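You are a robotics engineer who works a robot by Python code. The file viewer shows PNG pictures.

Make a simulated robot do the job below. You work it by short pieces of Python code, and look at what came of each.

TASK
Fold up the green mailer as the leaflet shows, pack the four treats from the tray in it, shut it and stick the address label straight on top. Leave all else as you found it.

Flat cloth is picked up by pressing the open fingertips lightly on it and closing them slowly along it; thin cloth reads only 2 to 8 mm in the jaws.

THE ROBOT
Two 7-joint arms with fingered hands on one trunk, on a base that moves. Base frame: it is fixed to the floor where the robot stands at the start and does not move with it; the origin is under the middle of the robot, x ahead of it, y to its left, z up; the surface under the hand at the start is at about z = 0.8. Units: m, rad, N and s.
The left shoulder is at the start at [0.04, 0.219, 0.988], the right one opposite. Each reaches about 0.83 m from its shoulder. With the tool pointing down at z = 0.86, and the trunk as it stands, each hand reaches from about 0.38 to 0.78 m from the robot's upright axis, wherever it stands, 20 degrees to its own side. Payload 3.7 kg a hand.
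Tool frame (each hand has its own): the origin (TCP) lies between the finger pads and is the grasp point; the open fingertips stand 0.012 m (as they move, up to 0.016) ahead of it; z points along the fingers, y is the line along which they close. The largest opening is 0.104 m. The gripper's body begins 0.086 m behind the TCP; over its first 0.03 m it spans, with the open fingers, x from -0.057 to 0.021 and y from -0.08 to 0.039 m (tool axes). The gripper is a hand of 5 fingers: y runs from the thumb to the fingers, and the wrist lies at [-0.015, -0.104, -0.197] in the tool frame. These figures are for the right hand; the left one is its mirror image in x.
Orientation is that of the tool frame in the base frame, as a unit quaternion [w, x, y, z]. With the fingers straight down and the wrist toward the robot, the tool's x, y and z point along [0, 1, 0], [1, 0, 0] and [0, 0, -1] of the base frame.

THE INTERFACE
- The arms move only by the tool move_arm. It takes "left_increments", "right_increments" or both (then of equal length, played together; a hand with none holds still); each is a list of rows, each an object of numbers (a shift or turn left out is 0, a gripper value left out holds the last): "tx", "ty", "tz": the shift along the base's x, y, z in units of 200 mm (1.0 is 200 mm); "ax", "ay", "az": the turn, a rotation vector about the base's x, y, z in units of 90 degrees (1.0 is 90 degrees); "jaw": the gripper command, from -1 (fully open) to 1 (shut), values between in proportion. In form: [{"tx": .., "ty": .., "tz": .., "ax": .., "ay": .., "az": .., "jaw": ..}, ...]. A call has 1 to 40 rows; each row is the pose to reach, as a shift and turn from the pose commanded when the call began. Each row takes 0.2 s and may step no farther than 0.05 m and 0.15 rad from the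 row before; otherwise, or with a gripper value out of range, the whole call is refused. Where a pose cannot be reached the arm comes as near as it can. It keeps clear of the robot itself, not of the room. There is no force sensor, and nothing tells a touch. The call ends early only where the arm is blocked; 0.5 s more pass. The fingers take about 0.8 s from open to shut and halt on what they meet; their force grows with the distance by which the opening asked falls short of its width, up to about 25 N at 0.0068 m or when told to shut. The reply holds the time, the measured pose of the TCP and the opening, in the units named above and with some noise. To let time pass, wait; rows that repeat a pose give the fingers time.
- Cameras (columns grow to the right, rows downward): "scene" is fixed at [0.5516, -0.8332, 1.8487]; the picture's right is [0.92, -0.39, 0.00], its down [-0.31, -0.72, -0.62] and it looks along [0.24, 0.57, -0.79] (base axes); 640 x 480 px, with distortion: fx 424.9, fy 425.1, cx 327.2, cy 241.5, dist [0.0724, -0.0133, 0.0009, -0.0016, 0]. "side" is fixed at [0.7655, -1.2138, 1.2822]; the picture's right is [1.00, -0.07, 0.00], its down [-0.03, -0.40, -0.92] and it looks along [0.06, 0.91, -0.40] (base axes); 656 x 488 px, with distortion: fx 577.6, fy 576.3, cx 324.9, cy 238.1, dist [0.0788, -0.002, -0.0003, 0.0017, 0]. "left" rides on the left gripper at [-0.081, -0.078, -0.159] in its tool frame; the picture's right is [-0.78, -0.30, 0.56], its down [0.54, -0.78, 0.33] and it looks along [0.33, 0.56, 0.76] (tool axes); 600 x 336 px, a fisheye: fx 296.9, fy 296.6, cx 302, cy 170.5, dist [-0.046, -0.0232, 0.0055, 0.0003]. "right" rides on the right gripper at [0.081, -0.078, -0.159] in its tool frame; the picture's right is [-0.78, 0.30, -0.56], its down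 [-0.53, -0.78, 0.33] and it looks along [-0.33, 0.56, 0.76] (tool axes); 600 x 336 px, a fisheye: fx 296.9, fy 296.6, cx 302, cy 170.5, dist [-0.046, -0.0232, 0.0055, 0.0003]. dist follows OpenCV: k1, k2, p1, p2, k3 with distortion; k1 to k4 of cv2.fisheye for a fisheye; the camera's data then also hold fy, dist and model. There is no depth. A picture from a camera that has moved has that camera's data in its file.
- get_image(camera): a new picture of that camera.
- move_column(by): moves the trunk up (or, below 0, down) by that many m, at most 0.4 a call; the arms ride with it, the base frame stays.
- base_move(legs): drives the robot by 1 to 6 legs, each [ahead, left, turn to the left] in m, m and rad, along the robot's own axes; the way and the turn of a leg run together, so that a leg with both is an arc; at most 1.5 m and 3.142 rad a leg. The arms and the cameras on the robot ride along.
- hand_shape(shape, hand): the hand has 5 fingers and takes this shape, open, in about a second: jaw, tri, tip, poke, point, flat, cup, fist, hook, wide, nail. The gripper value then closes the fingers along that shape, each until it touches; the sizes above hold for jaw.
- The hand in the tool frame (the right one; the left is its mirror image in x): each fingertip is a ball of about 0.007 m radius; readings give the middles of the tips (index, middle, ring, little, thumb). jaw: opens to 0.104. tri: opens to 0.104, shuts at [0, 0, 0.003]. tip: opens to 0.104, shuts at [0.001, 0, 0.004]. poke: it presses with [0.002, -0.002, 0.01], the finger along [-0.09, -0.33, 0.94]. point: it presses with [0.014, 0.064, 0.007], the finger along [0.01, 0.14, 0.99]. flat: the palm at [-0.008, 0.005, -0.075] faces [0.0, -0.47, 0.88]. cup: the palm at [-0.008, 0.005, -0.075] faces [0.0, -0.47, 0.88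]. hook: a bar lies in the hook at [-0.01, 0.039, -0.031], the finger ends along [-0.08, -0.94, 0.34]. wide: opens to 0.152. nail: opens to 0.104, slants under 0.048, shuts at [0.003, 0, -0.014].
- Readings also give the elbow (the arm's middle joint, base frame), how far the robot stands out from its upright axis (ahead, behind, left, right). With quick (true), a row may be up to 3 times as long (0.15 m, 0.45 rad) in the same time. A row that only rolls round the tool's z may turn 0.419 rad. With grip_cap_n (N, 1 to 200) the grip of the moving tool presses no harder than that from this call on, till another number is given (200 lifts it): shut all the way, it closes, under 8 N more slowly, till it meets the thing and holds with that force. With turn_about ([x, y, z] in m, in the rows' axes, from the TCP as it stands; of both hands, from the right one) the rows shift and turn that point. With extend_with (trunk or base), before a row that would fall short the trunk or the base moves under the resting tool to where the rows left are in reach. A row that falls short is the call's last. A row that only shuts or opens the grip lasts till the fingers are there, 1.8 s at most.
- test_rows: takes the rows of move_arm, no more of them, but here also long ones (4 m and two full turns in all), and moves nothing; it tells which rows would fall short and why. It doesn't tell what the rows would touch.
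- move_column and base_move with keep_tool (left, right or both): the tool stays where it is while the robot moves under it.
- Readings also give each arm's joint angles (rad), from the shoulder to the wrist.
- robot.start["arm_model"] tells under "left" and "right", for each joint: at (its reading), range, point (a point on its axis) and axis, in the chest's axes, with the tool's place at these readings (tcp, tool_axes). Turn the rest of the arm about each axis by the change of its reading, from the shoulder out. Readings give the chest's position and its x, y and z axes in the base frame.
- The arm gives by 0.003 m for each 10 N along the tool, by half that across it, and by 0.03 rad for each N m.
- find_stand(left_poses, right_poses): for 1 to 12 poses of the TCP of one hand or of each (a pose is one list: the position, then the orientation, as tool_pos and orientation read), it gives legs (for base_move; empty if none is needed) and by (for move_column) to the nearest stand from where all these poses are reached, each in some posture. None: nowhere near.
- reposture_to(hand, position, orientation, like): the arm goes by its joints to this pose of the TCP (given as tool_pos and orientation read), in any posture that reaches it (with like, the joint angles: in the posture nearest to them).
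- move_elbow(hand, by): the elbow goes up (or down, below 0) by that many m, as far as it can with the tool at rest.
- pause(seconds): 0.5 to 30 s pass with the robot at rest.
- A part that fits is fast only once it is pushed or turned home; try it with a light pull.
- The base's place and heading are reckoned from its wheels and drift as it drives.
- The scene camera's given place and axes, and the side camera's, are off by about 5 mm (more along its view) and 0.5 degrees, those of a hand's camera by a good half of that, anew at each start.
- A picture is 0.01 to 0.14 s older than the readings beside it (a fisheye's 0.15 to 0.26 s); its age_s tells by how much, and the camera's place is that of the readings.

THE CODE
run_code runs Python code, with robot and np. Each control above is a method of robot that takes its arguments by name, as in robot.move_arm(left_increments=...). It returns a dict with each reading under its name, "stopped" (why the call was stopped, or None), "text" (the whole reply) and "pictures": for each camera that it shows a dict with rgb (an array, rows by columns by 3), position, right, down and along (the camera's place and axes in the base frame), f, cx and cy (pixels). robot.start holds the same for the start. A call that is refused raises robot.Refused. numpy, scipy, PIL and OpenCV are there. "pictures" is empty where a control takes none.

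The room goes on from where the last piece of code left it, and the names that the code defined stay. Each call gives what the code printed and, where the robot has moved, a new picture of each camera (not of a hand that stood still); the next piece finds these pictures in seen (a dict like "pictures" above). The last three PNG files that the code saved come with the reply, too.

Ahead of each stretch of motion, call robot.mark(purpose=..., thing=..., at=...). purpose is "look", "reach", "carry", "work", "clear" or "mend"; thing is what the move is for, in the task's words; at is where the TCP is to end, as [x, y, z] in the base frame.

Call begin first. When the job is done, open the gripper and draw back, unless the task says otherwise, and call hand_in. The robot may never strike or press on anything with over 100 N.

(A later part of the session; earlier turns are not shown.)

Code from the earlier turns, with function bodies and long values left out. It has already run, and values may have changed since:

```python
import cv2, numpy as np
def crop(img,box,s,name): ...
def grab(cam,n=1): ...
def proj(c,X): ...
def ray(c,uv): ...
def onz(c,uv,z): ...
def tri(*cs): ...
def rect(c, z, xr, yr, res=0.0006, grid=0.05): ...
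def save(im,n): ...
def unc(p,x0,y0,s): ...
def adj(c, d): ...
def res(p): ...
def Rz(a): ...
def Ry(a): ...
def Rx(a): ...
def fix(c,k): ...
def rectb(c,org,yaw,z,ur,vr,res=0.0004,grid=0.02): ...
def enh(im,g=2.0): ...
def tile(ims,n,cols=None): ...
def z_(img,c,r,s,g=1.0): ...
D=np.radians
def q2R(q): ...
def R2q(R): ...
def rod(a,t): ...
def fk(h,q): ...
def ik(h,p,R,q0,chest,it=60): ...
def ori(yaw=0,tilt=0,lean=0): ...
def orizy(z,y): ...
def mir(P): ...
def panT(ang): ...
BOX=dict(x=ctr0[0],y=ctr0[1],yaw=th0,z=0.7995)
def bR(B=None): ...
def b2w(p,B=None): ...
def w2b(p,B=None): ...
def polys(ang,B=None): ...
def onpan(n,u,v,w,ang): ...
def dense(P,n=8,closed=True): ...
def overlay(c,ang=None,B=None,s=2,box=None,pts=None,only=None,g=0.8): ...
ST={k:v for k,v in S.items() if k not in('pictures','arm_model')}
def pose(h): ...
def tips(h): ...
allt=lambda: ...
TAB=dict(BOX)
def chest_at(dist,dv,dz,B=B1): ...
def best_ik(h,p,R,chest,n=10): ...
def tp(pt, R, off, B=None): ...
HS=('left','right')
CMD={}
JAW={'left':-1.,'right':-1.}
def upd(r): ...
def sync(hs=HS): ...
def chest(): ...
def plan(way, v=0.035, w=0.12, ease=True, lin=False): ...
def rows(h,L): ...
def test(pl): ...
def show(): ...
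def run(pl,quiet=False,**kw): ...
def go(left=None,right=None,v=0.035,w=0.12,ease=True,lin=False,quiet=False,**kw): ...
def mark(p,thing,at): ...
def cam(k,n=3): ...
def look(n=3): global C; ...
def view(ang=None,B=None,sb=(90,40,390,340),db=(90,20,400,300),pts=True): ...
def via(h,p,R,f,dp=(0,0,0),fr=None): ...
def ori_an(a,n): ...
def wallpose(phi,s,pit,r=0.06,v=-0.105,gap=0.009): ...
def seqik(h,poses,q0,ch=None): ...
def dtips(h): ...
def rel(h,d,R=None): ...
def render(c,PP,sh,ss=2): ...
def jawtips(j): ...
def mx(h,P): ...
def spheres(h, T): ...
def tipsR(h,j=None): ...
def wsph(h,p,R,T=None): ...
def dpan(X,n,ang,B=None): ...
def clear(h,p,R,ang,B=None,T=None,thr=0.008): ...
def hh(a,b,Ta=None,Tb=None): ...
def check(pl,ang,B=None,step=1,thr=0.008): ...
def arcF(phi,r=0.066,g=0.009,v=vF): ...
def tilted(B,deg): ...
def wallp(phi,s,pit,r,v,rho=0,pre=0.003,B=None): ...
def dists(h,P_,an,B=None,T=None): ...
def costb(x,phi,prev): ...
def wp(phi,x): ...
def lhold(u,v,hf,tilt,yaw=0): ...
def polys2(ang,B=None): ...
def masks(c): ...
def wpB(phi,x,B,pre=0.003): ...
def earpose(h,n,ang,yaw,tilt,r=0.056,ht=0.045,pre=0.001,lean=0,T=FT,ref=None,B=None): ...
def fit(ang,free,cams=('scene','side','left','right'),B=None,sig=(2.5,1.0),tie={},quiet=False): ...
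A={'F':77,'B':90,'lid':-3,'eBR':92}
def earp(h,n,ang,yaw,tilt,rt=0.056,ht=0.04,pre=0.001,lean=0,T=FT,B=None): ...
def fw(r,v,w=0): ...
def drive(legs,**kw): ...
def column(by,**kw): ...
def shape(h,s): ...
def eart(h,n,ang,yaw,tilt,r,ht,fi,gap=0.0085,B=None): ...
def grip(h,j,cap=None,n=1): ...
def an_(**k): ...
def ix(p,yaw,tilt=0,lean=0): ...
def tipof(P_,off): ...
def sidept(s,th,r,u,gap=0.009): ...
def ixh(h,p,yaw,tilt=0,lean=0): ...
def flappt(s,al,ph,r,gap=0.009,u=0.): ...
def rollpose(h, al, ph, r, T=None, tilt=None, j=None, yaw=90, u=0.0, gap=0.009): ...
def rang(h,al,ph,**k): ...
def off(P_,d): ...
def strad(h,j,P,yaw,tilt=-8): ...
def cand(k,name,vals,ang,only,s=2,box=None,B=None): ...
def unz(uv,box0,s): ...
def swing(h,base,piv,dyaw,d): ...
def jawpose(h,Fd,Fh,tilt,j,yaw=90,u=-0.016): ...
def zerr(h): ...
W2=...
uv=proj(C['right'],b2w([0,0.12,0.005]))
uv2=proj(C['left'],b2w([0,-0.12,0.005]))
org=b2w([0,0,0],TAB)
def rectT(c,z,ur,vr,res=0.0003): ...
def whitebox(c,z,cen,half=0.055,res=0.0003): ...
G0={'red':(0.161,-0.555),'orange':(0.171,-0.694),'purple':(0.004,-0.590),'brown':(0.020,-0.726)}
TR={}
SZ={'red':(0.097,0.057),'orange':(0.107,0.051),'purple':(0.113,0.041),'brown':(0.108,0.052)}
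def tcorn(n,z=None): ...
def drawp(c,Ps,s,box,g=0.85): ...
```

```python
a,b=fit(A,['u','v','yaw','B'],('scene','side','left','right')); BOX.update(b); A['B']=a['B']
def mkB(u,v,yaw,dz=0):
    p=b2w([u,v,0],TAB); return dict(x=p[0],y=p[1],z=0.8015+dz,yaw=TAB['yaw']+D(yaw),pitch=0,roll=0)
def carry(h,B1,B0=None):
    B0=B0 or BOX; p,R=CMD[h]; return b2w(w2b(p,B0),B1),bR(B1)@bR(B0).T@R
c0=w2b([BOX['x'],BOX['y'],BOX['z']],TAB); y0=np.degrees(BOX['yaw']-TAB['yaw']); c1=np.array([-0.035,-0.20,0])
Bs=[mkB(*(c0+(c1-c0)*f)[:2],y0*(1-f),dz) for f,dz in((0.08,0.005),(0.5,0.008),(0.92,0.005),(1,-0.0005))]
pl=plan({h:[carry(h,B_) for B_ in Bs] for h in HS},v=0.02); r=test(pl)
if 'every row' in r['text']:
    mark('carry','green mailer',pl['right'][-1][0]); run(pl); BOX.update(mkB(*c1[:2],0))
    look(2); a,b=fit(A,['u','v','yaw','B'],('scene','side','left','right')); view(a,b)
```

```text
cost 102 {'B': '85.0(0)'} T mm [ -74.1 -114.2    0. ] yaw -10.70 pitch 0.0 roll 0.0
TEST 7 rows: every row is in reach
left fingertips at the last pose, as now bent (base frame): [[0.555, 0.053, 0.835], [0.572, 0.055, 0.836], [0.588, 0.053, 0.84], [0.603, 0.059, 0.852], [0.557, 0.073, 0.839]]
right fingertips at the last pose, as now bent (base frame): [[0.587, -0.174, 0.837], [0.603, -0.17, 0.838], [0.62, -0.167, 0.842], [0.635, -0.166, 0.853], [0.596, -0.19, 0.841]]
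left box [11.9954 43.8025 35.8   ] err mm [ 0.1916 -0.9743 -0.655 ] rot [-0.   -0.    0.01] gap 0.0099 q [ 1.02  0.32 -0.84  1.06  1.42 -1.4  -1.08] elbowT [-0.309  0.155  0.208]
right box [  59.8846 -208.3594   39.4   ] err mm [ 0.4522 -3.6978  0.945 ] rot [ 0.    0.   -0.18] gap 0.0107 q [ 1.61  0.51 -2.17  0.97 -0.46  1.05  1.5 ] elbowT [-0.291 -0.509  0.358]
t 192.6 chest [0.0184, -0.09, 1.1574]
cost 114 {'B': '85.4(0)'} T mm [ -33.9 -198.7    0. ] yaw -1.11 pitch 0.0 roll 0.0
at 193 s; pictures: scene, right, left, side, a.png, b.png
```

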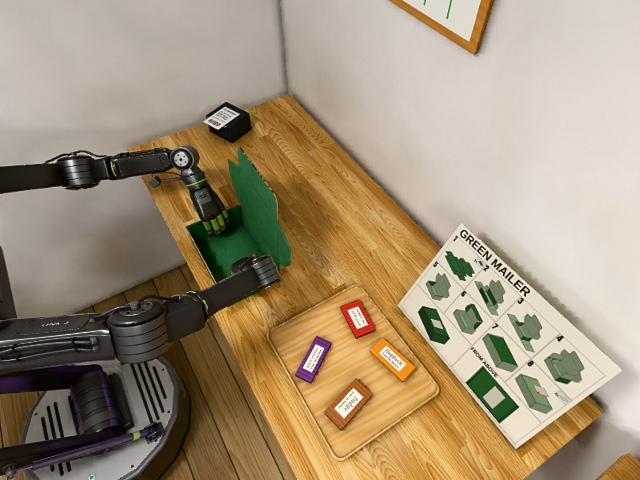

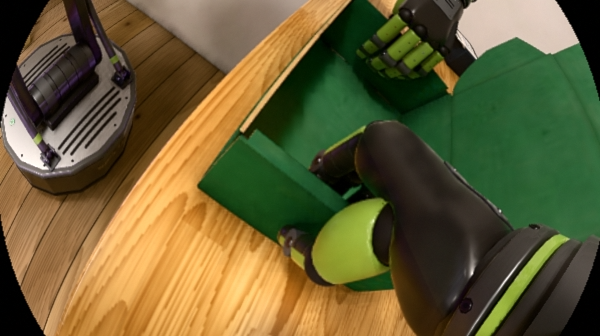

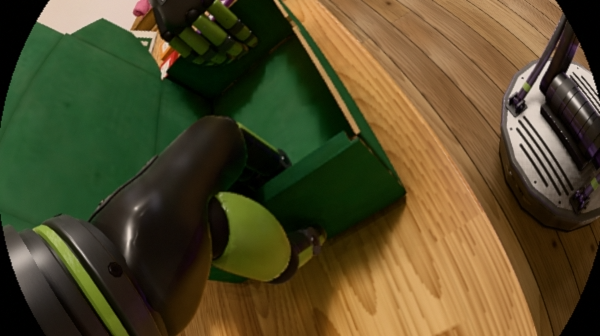

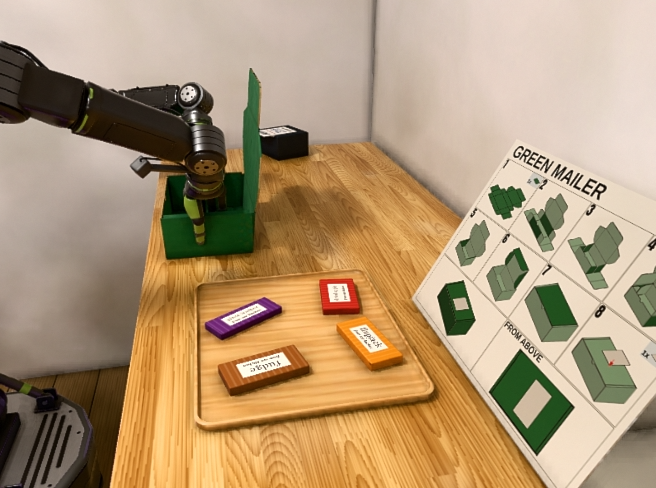

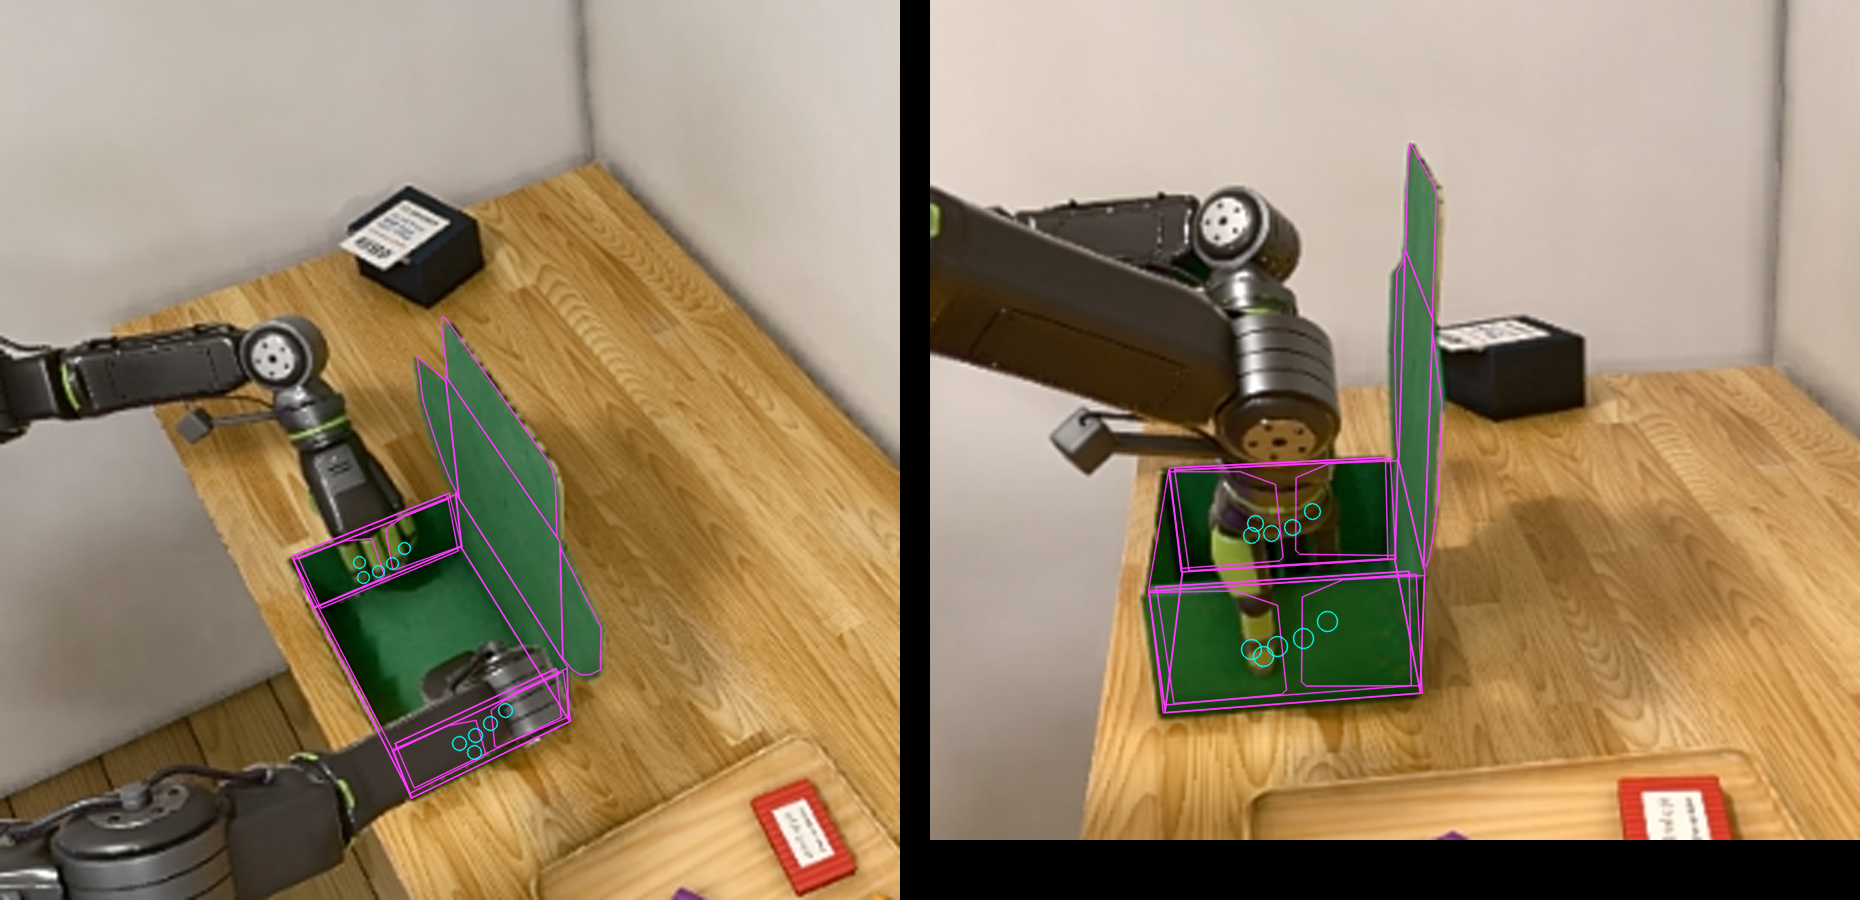

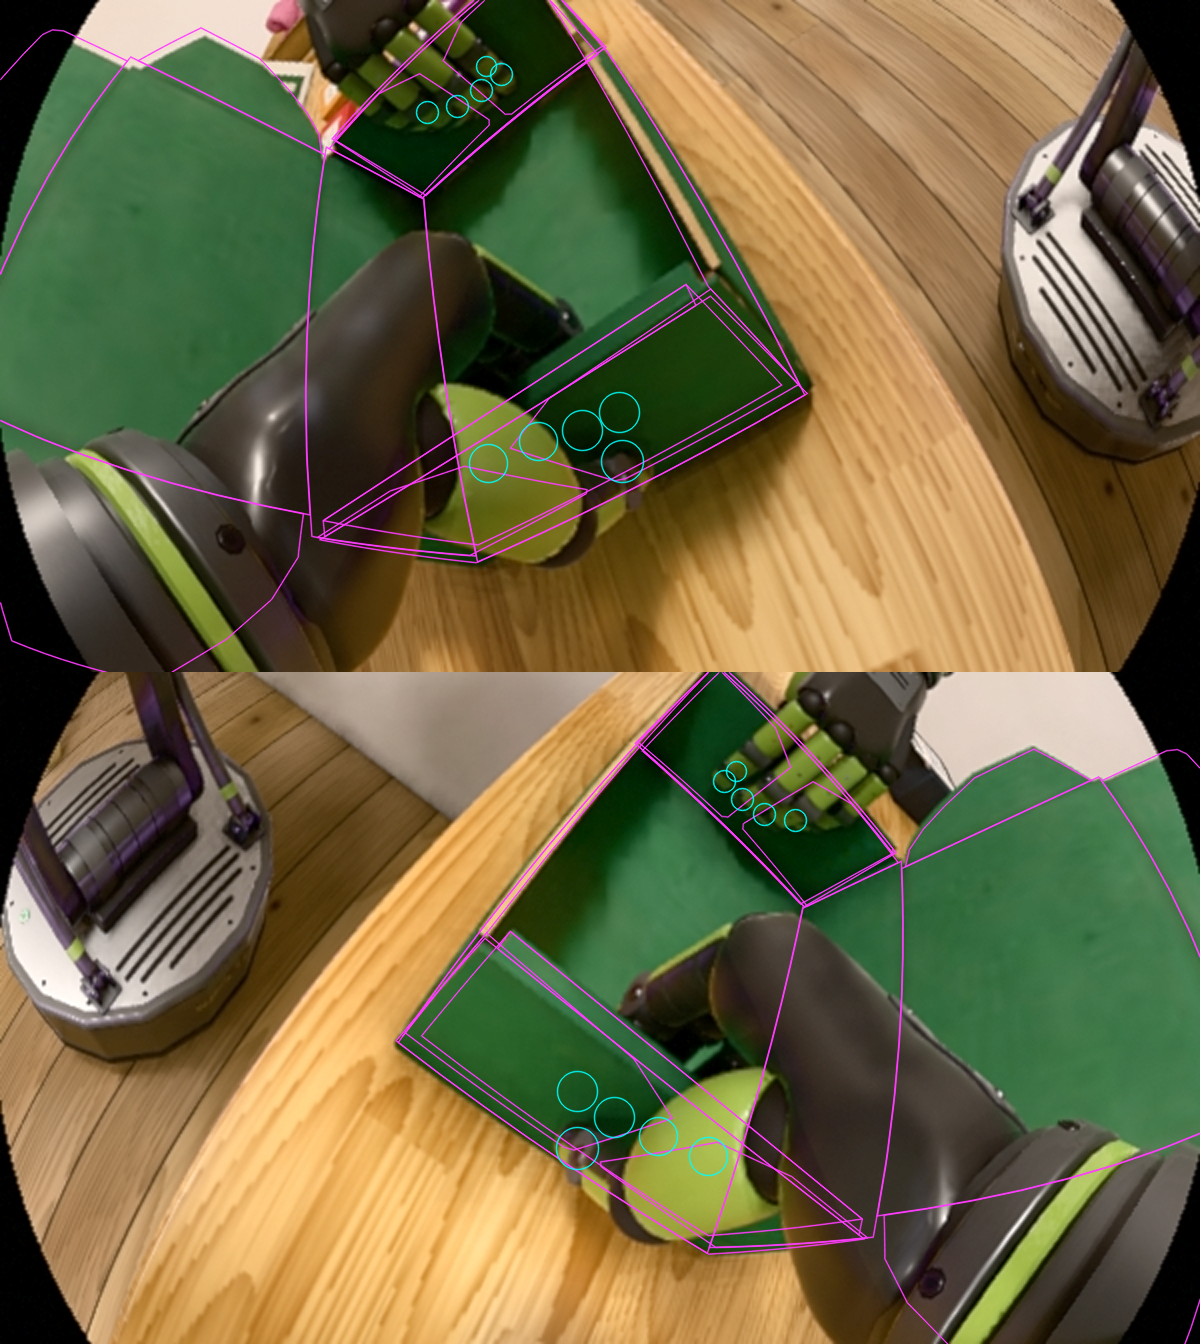

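```python
BOX.update(b); BOX['yaw']=TAB['yaw']+D(-0.6)
mark('clear','green mailer',CMD['right'][0])
r=robot.move_arm(left_increments=[{'jaw':0.2}]*2,right_increments=[{'jaw':0.2}]*2); upd(r); JAW['left']=JAW['right']=0.2; show()
look(3); a,b=fit(A,['u','v','yaw','B'],('scene','side','left','right')); view(a,b)
uv=proj(C['right'],b2w([0,0.12,0.005])); uv2=proj(C['left'],b2w([0,-0.12,0.005]))
tile([z_(C['right']['rgb'],uv,65,7,0.55),z_(C['left']['rgb'],uv2,65,7,0.55)],'c.png')
```

```text
left box [-21.7388 124.6014  36.    ] err mm [-0.0497 -1.4882 -0.455 ] rot [-0.22  0.13  0.13] gap 0.0429 q [ 1.02  0.32 -0.84  1.06  1.42 -1.4  -1.08] elbowT [-0.308  0.156  0.208]
right box [ -19.7574 -129.4971   40.2   ] err mm [-1.2343 -1.6616  1.745 ] rot [0.   0.11 0.05] gap 0.0426 q [ 1.61  0.51 -2.17  0.97 -0.46  1.05  1.5 ] elbowT [-0.29  -0.509  0.358]
t 194.1 chest [0.0184, -0.09, 1.1573]
cost 108 {'B': '85.7(0)'} T mm [ -34.9 -208.4    0. ] yaw -0.50 pitch 0.0 roll 0.0
at 194 s; pictures: scene, right, left, side, a.png, b.png, c.png
```

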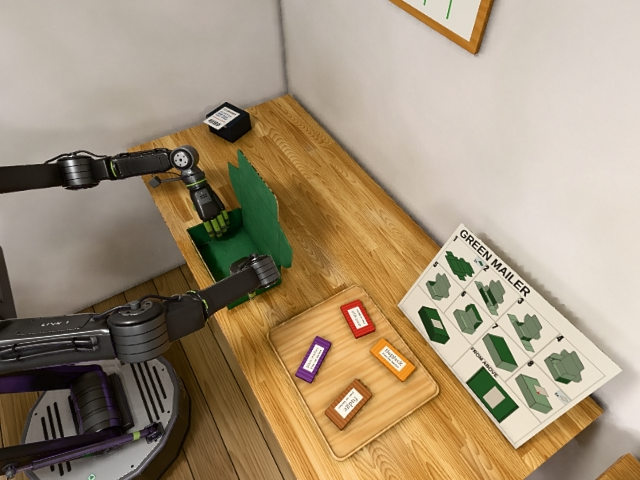

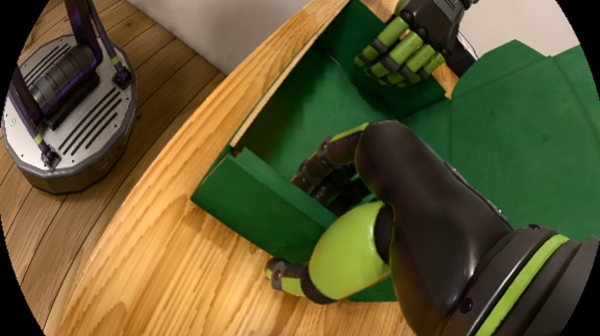

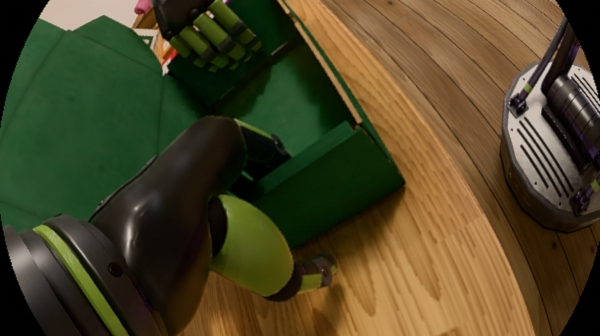

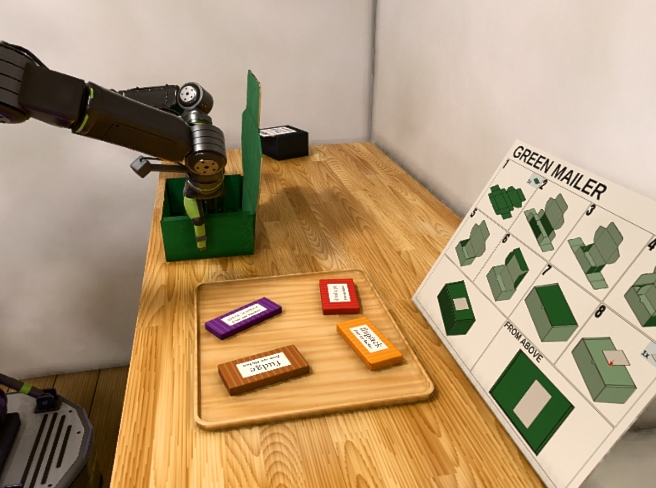

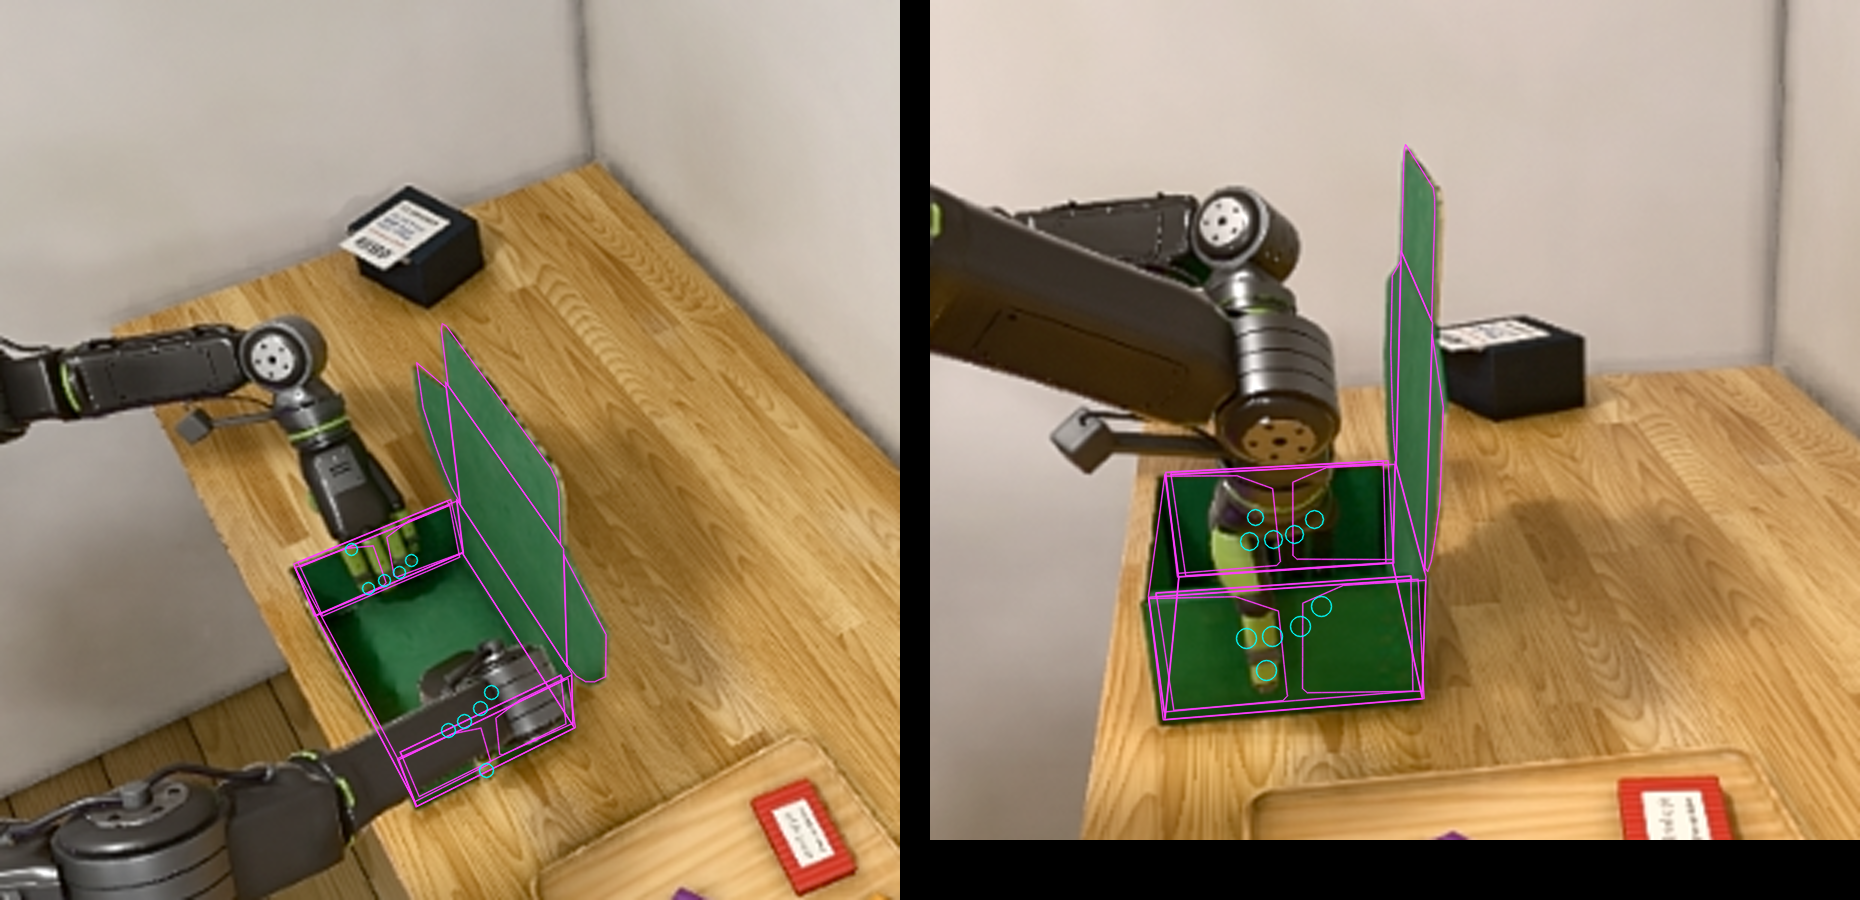

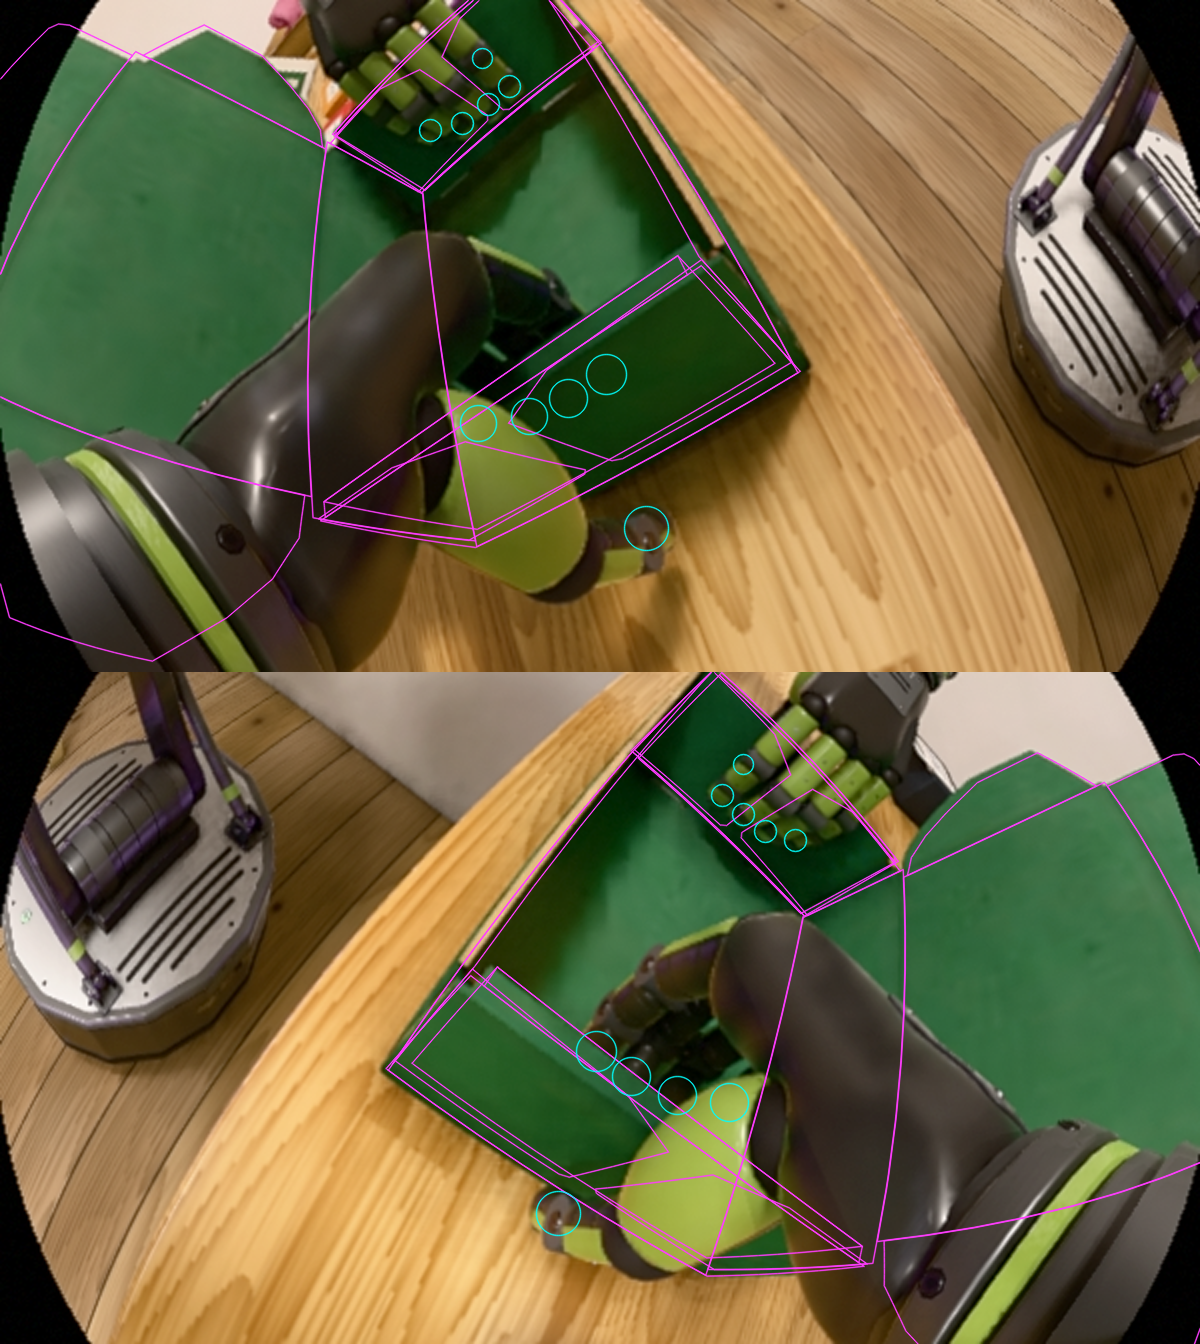

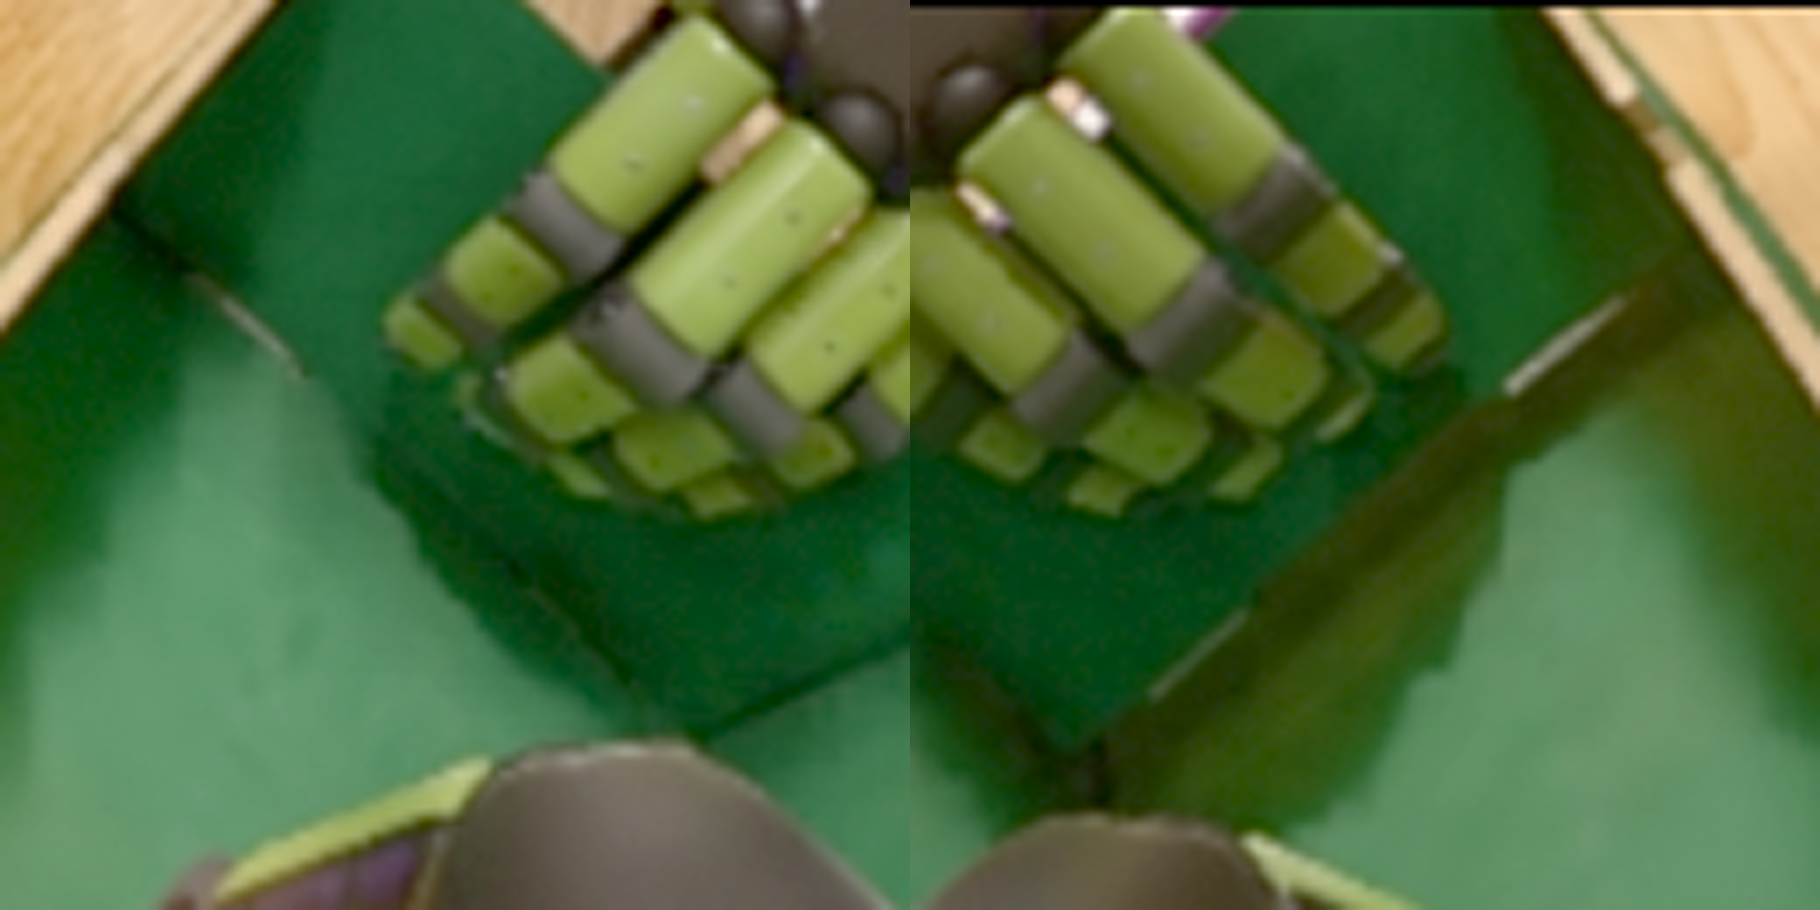

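```python
BOX.update(b); look(6)
def zo(k,P,r,s,g=0.6): 
    uv=proj(C[k],b2w(P)); return z_(C[k]['rgb'],uv,r,s,g),np.array([int(uv[0])-r,int(uv[1])-r])
i1,o1=zo('right',[-0.07,-0.125,0.085],30,15); i2,o2=zo('left',[-0.07,0.125,0.085],30,15); print(o1,o2)
tile([i1,i2],'a.png')
i3,o3=zo('side',[0.0,-0.125,0.07],60,12); save(i3,'b.png')
print(C['right']['position'],w2b(C['right']['position']),w2b(C['left']['position']))
```

```text
[229 130] [295 109]
[ 0.5349 -0.2766  1.0009] [-0.0908 -0.2016  0.1994] [-0.1019  0.2119  0.1941]
at 194 s; pictures: a.png, b.png
```

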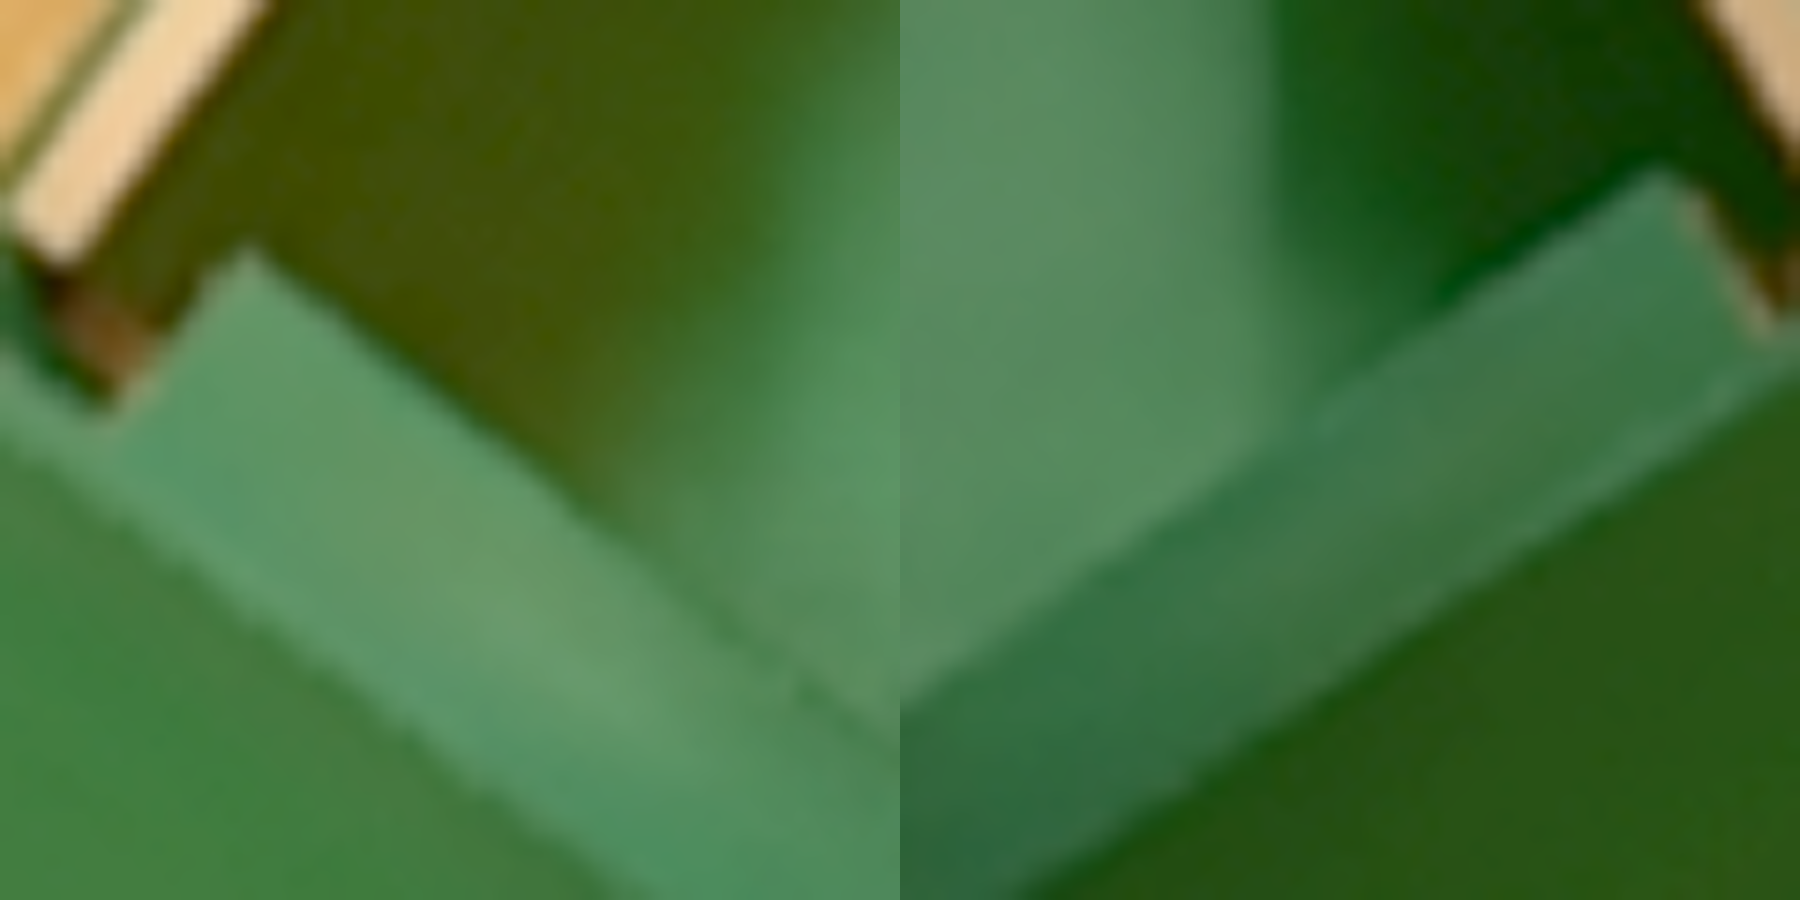

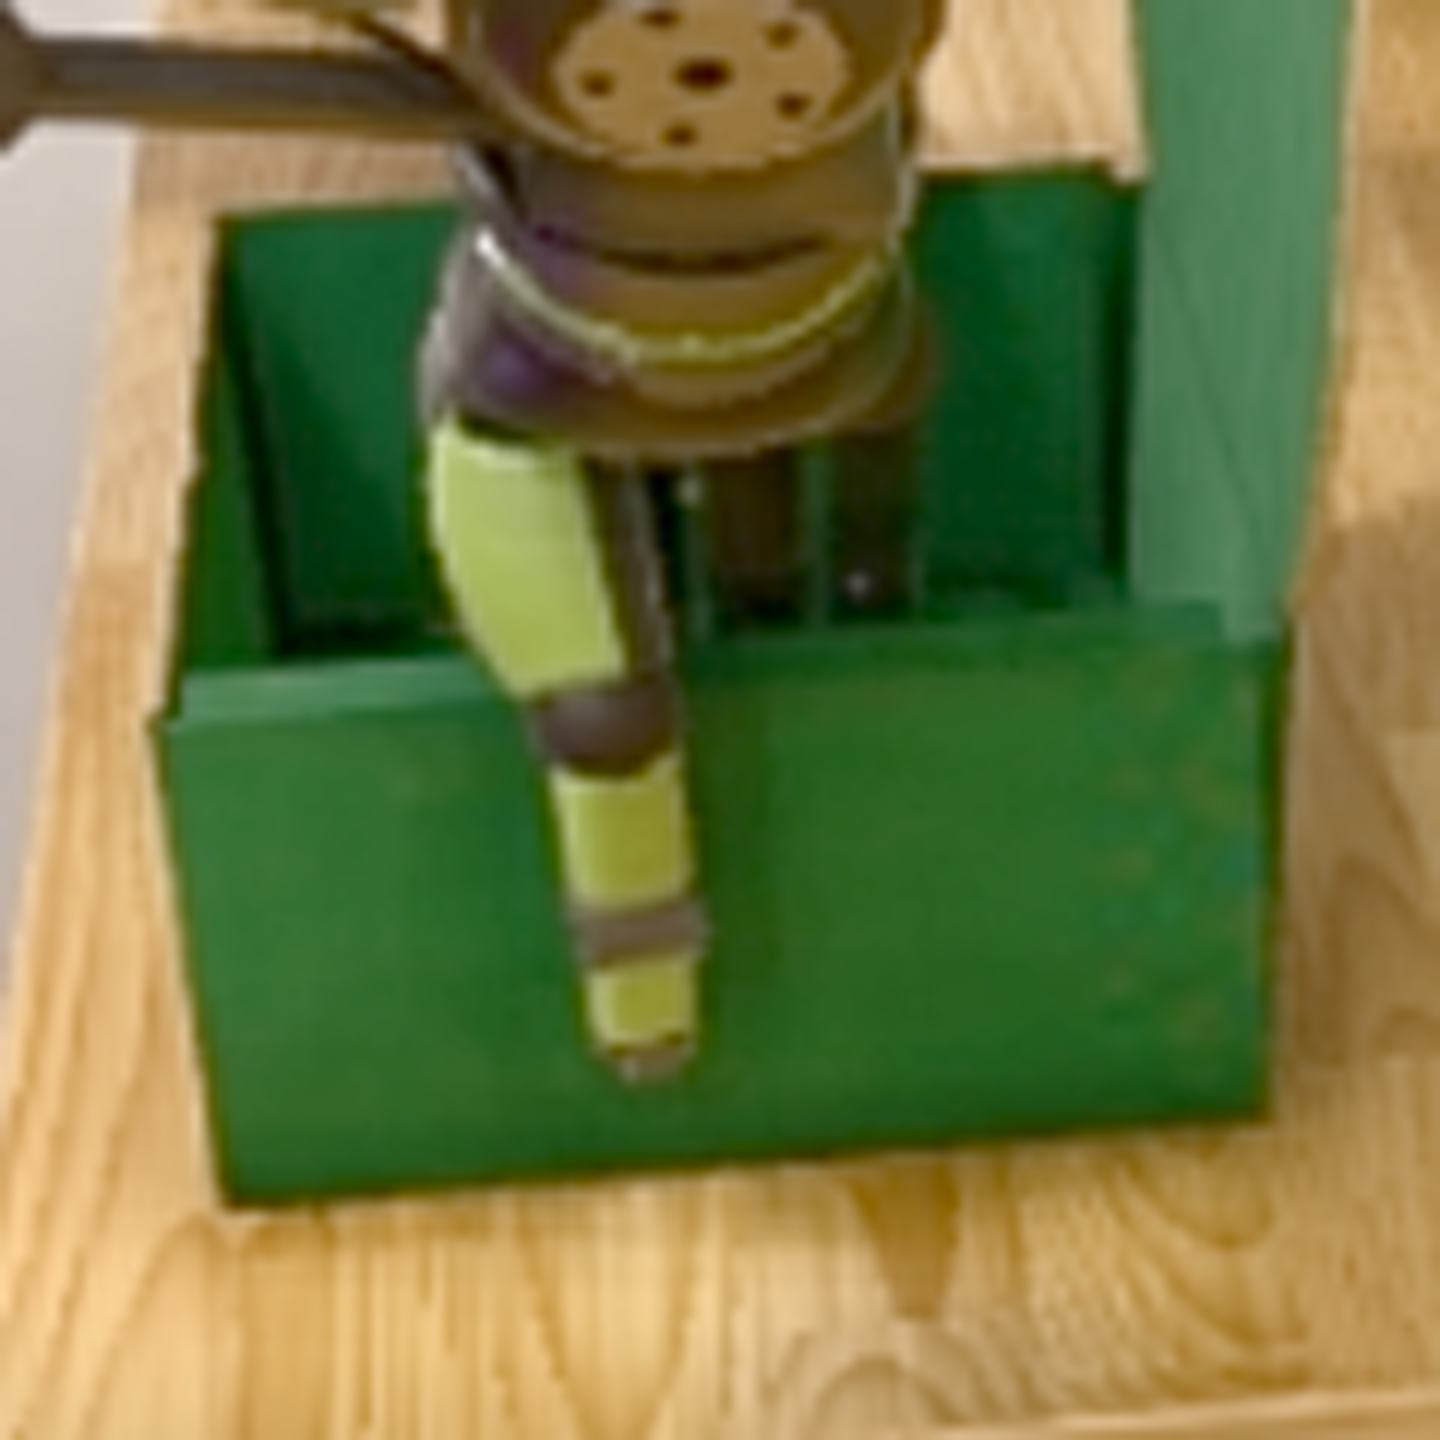

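```python
def wallpose(h,tilt,hth,j,u=-0.014,yaw=90):
    s=1 if h=='left' else -1   # thumb tip (as when squeezing) kept at d=+8.5 mm, height hth
    return tp([u,s*(0.1285+0.0085),hth],ori(-s*yaw,tilt),[0,-0.0122,0.003])+(j,)
print(w2b(CMD['left'][0]),w2b(CMD['right'][0]))
cr={'left':[0,0.001,0],'right':[0,0.002,0]}
P1={h:off(wallpose(h,17,0.034,0.3),cr[h]) for h in HS}; P2={h:off(wallpose(h,-3,0.029,1),cr[h]) for h in HS}
for h in HS: print(h,w2b(P1[h][0]),w2b(P2[h][0]),clear(h,P1[h][0],P1[h][1],A,None,jawtips(0.82),0.012))
pl=plan({h:[P1[h][:2]] for h in HS},v=0.01,w=0.1); r=test(pl)
if 'every row' in r['text']:
    mark('mend','inner side flaps of the green mailer: seat their tabs',P2['right'][0]); run(pl,quiet=True)
    r=robot.move_arm(left_increments=[{'jaw':1}]*2,right_increments=[{'jaw':1}]*2,grip_cap_n=200); upd(r); JAW['left']=JAW['right']=1; show()
    print((w2b(tips('right'))*1000).round(0))
    look(3); i1,o1=zo('right',[-0.07,-0.125,0.085],40,10); i3,o3=zo('side',[0.0,-0.125,0.07],50,8); i4,_=zo('left',[0,-0.12,0.005],57,7,0.55)
    tile([i1,i3,i4],'a.png'); tile([overlay(C[k],A,None,s=2) for k in HS],'b.png',1)
```

```text
[-0.0205  0.1358  0.0365] [-0.0178 -0.1181  0.0385]
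left [-0.014   0.1272  0.0404] [-0.014   0.1257  0.0314] ['eBL-f3 -1', 'eFL-f0 2', 'oL-th 1', 'sL-f3 -1', 'iL-f3 -4']
right [-0.014  -0.1242  0.0404] [-0.014  -0.1227  0.0314] ['eBR-f3 2', 'eFR-th 1', 'oR-th -2', 'sR-f3 2', 'iR-f3 -1']
TEST 5 rows: every row is in reach
left fingertips at the last pose, as now bent (base frame): [[0.564, 0.03, 0.847], [0.582, 0.033, 0.848], [0.598, 0.036, 0.851], [0.611, 0.039, 0.863], [0.563, 0.085, 0.831]]
right fingertips at the last pose, as now bent (base frame): [[0.59, -0.164, 0.847], [0.607, -0.162, 0.847], [0.624, -0.16, 0.851], [0.639, -0.16, 0.863], [0.604, -0.217, 0.831]]
left box [-13.389  127.1875  40.8   ] err mm [ 0.611  -0.0227  0.3642] rot [ 0.26 -0.34  0.07] gap 0.0115 q [ 0.95  0.3  -0.68  0.93  1.61 -1.38 -1.33] elbowT [-0.319  0.155  0.194]
right box [ -15.4744 -127.5246   41.    ] err mm [-1.4744 -3.3144  0.5642] rot [-0.16  0.16 -0.31] gap 0.0126 q [ 1.46  0.61 -1.99  0.87 -0.28  1.14  1.34] elbowT [-0.306 -0.532  0.318]
t 198.9 chest [0.0185, -0.0902, 1.1573]
[[ -24. -118.   41.]
 [  -4. -116.   43.]
 [  12. -116.   45.]
 [  28. -117.   58.]
 [ -16. -135.   38.]]
at 199 s; pictures: scene, right, left, side, b.png
```

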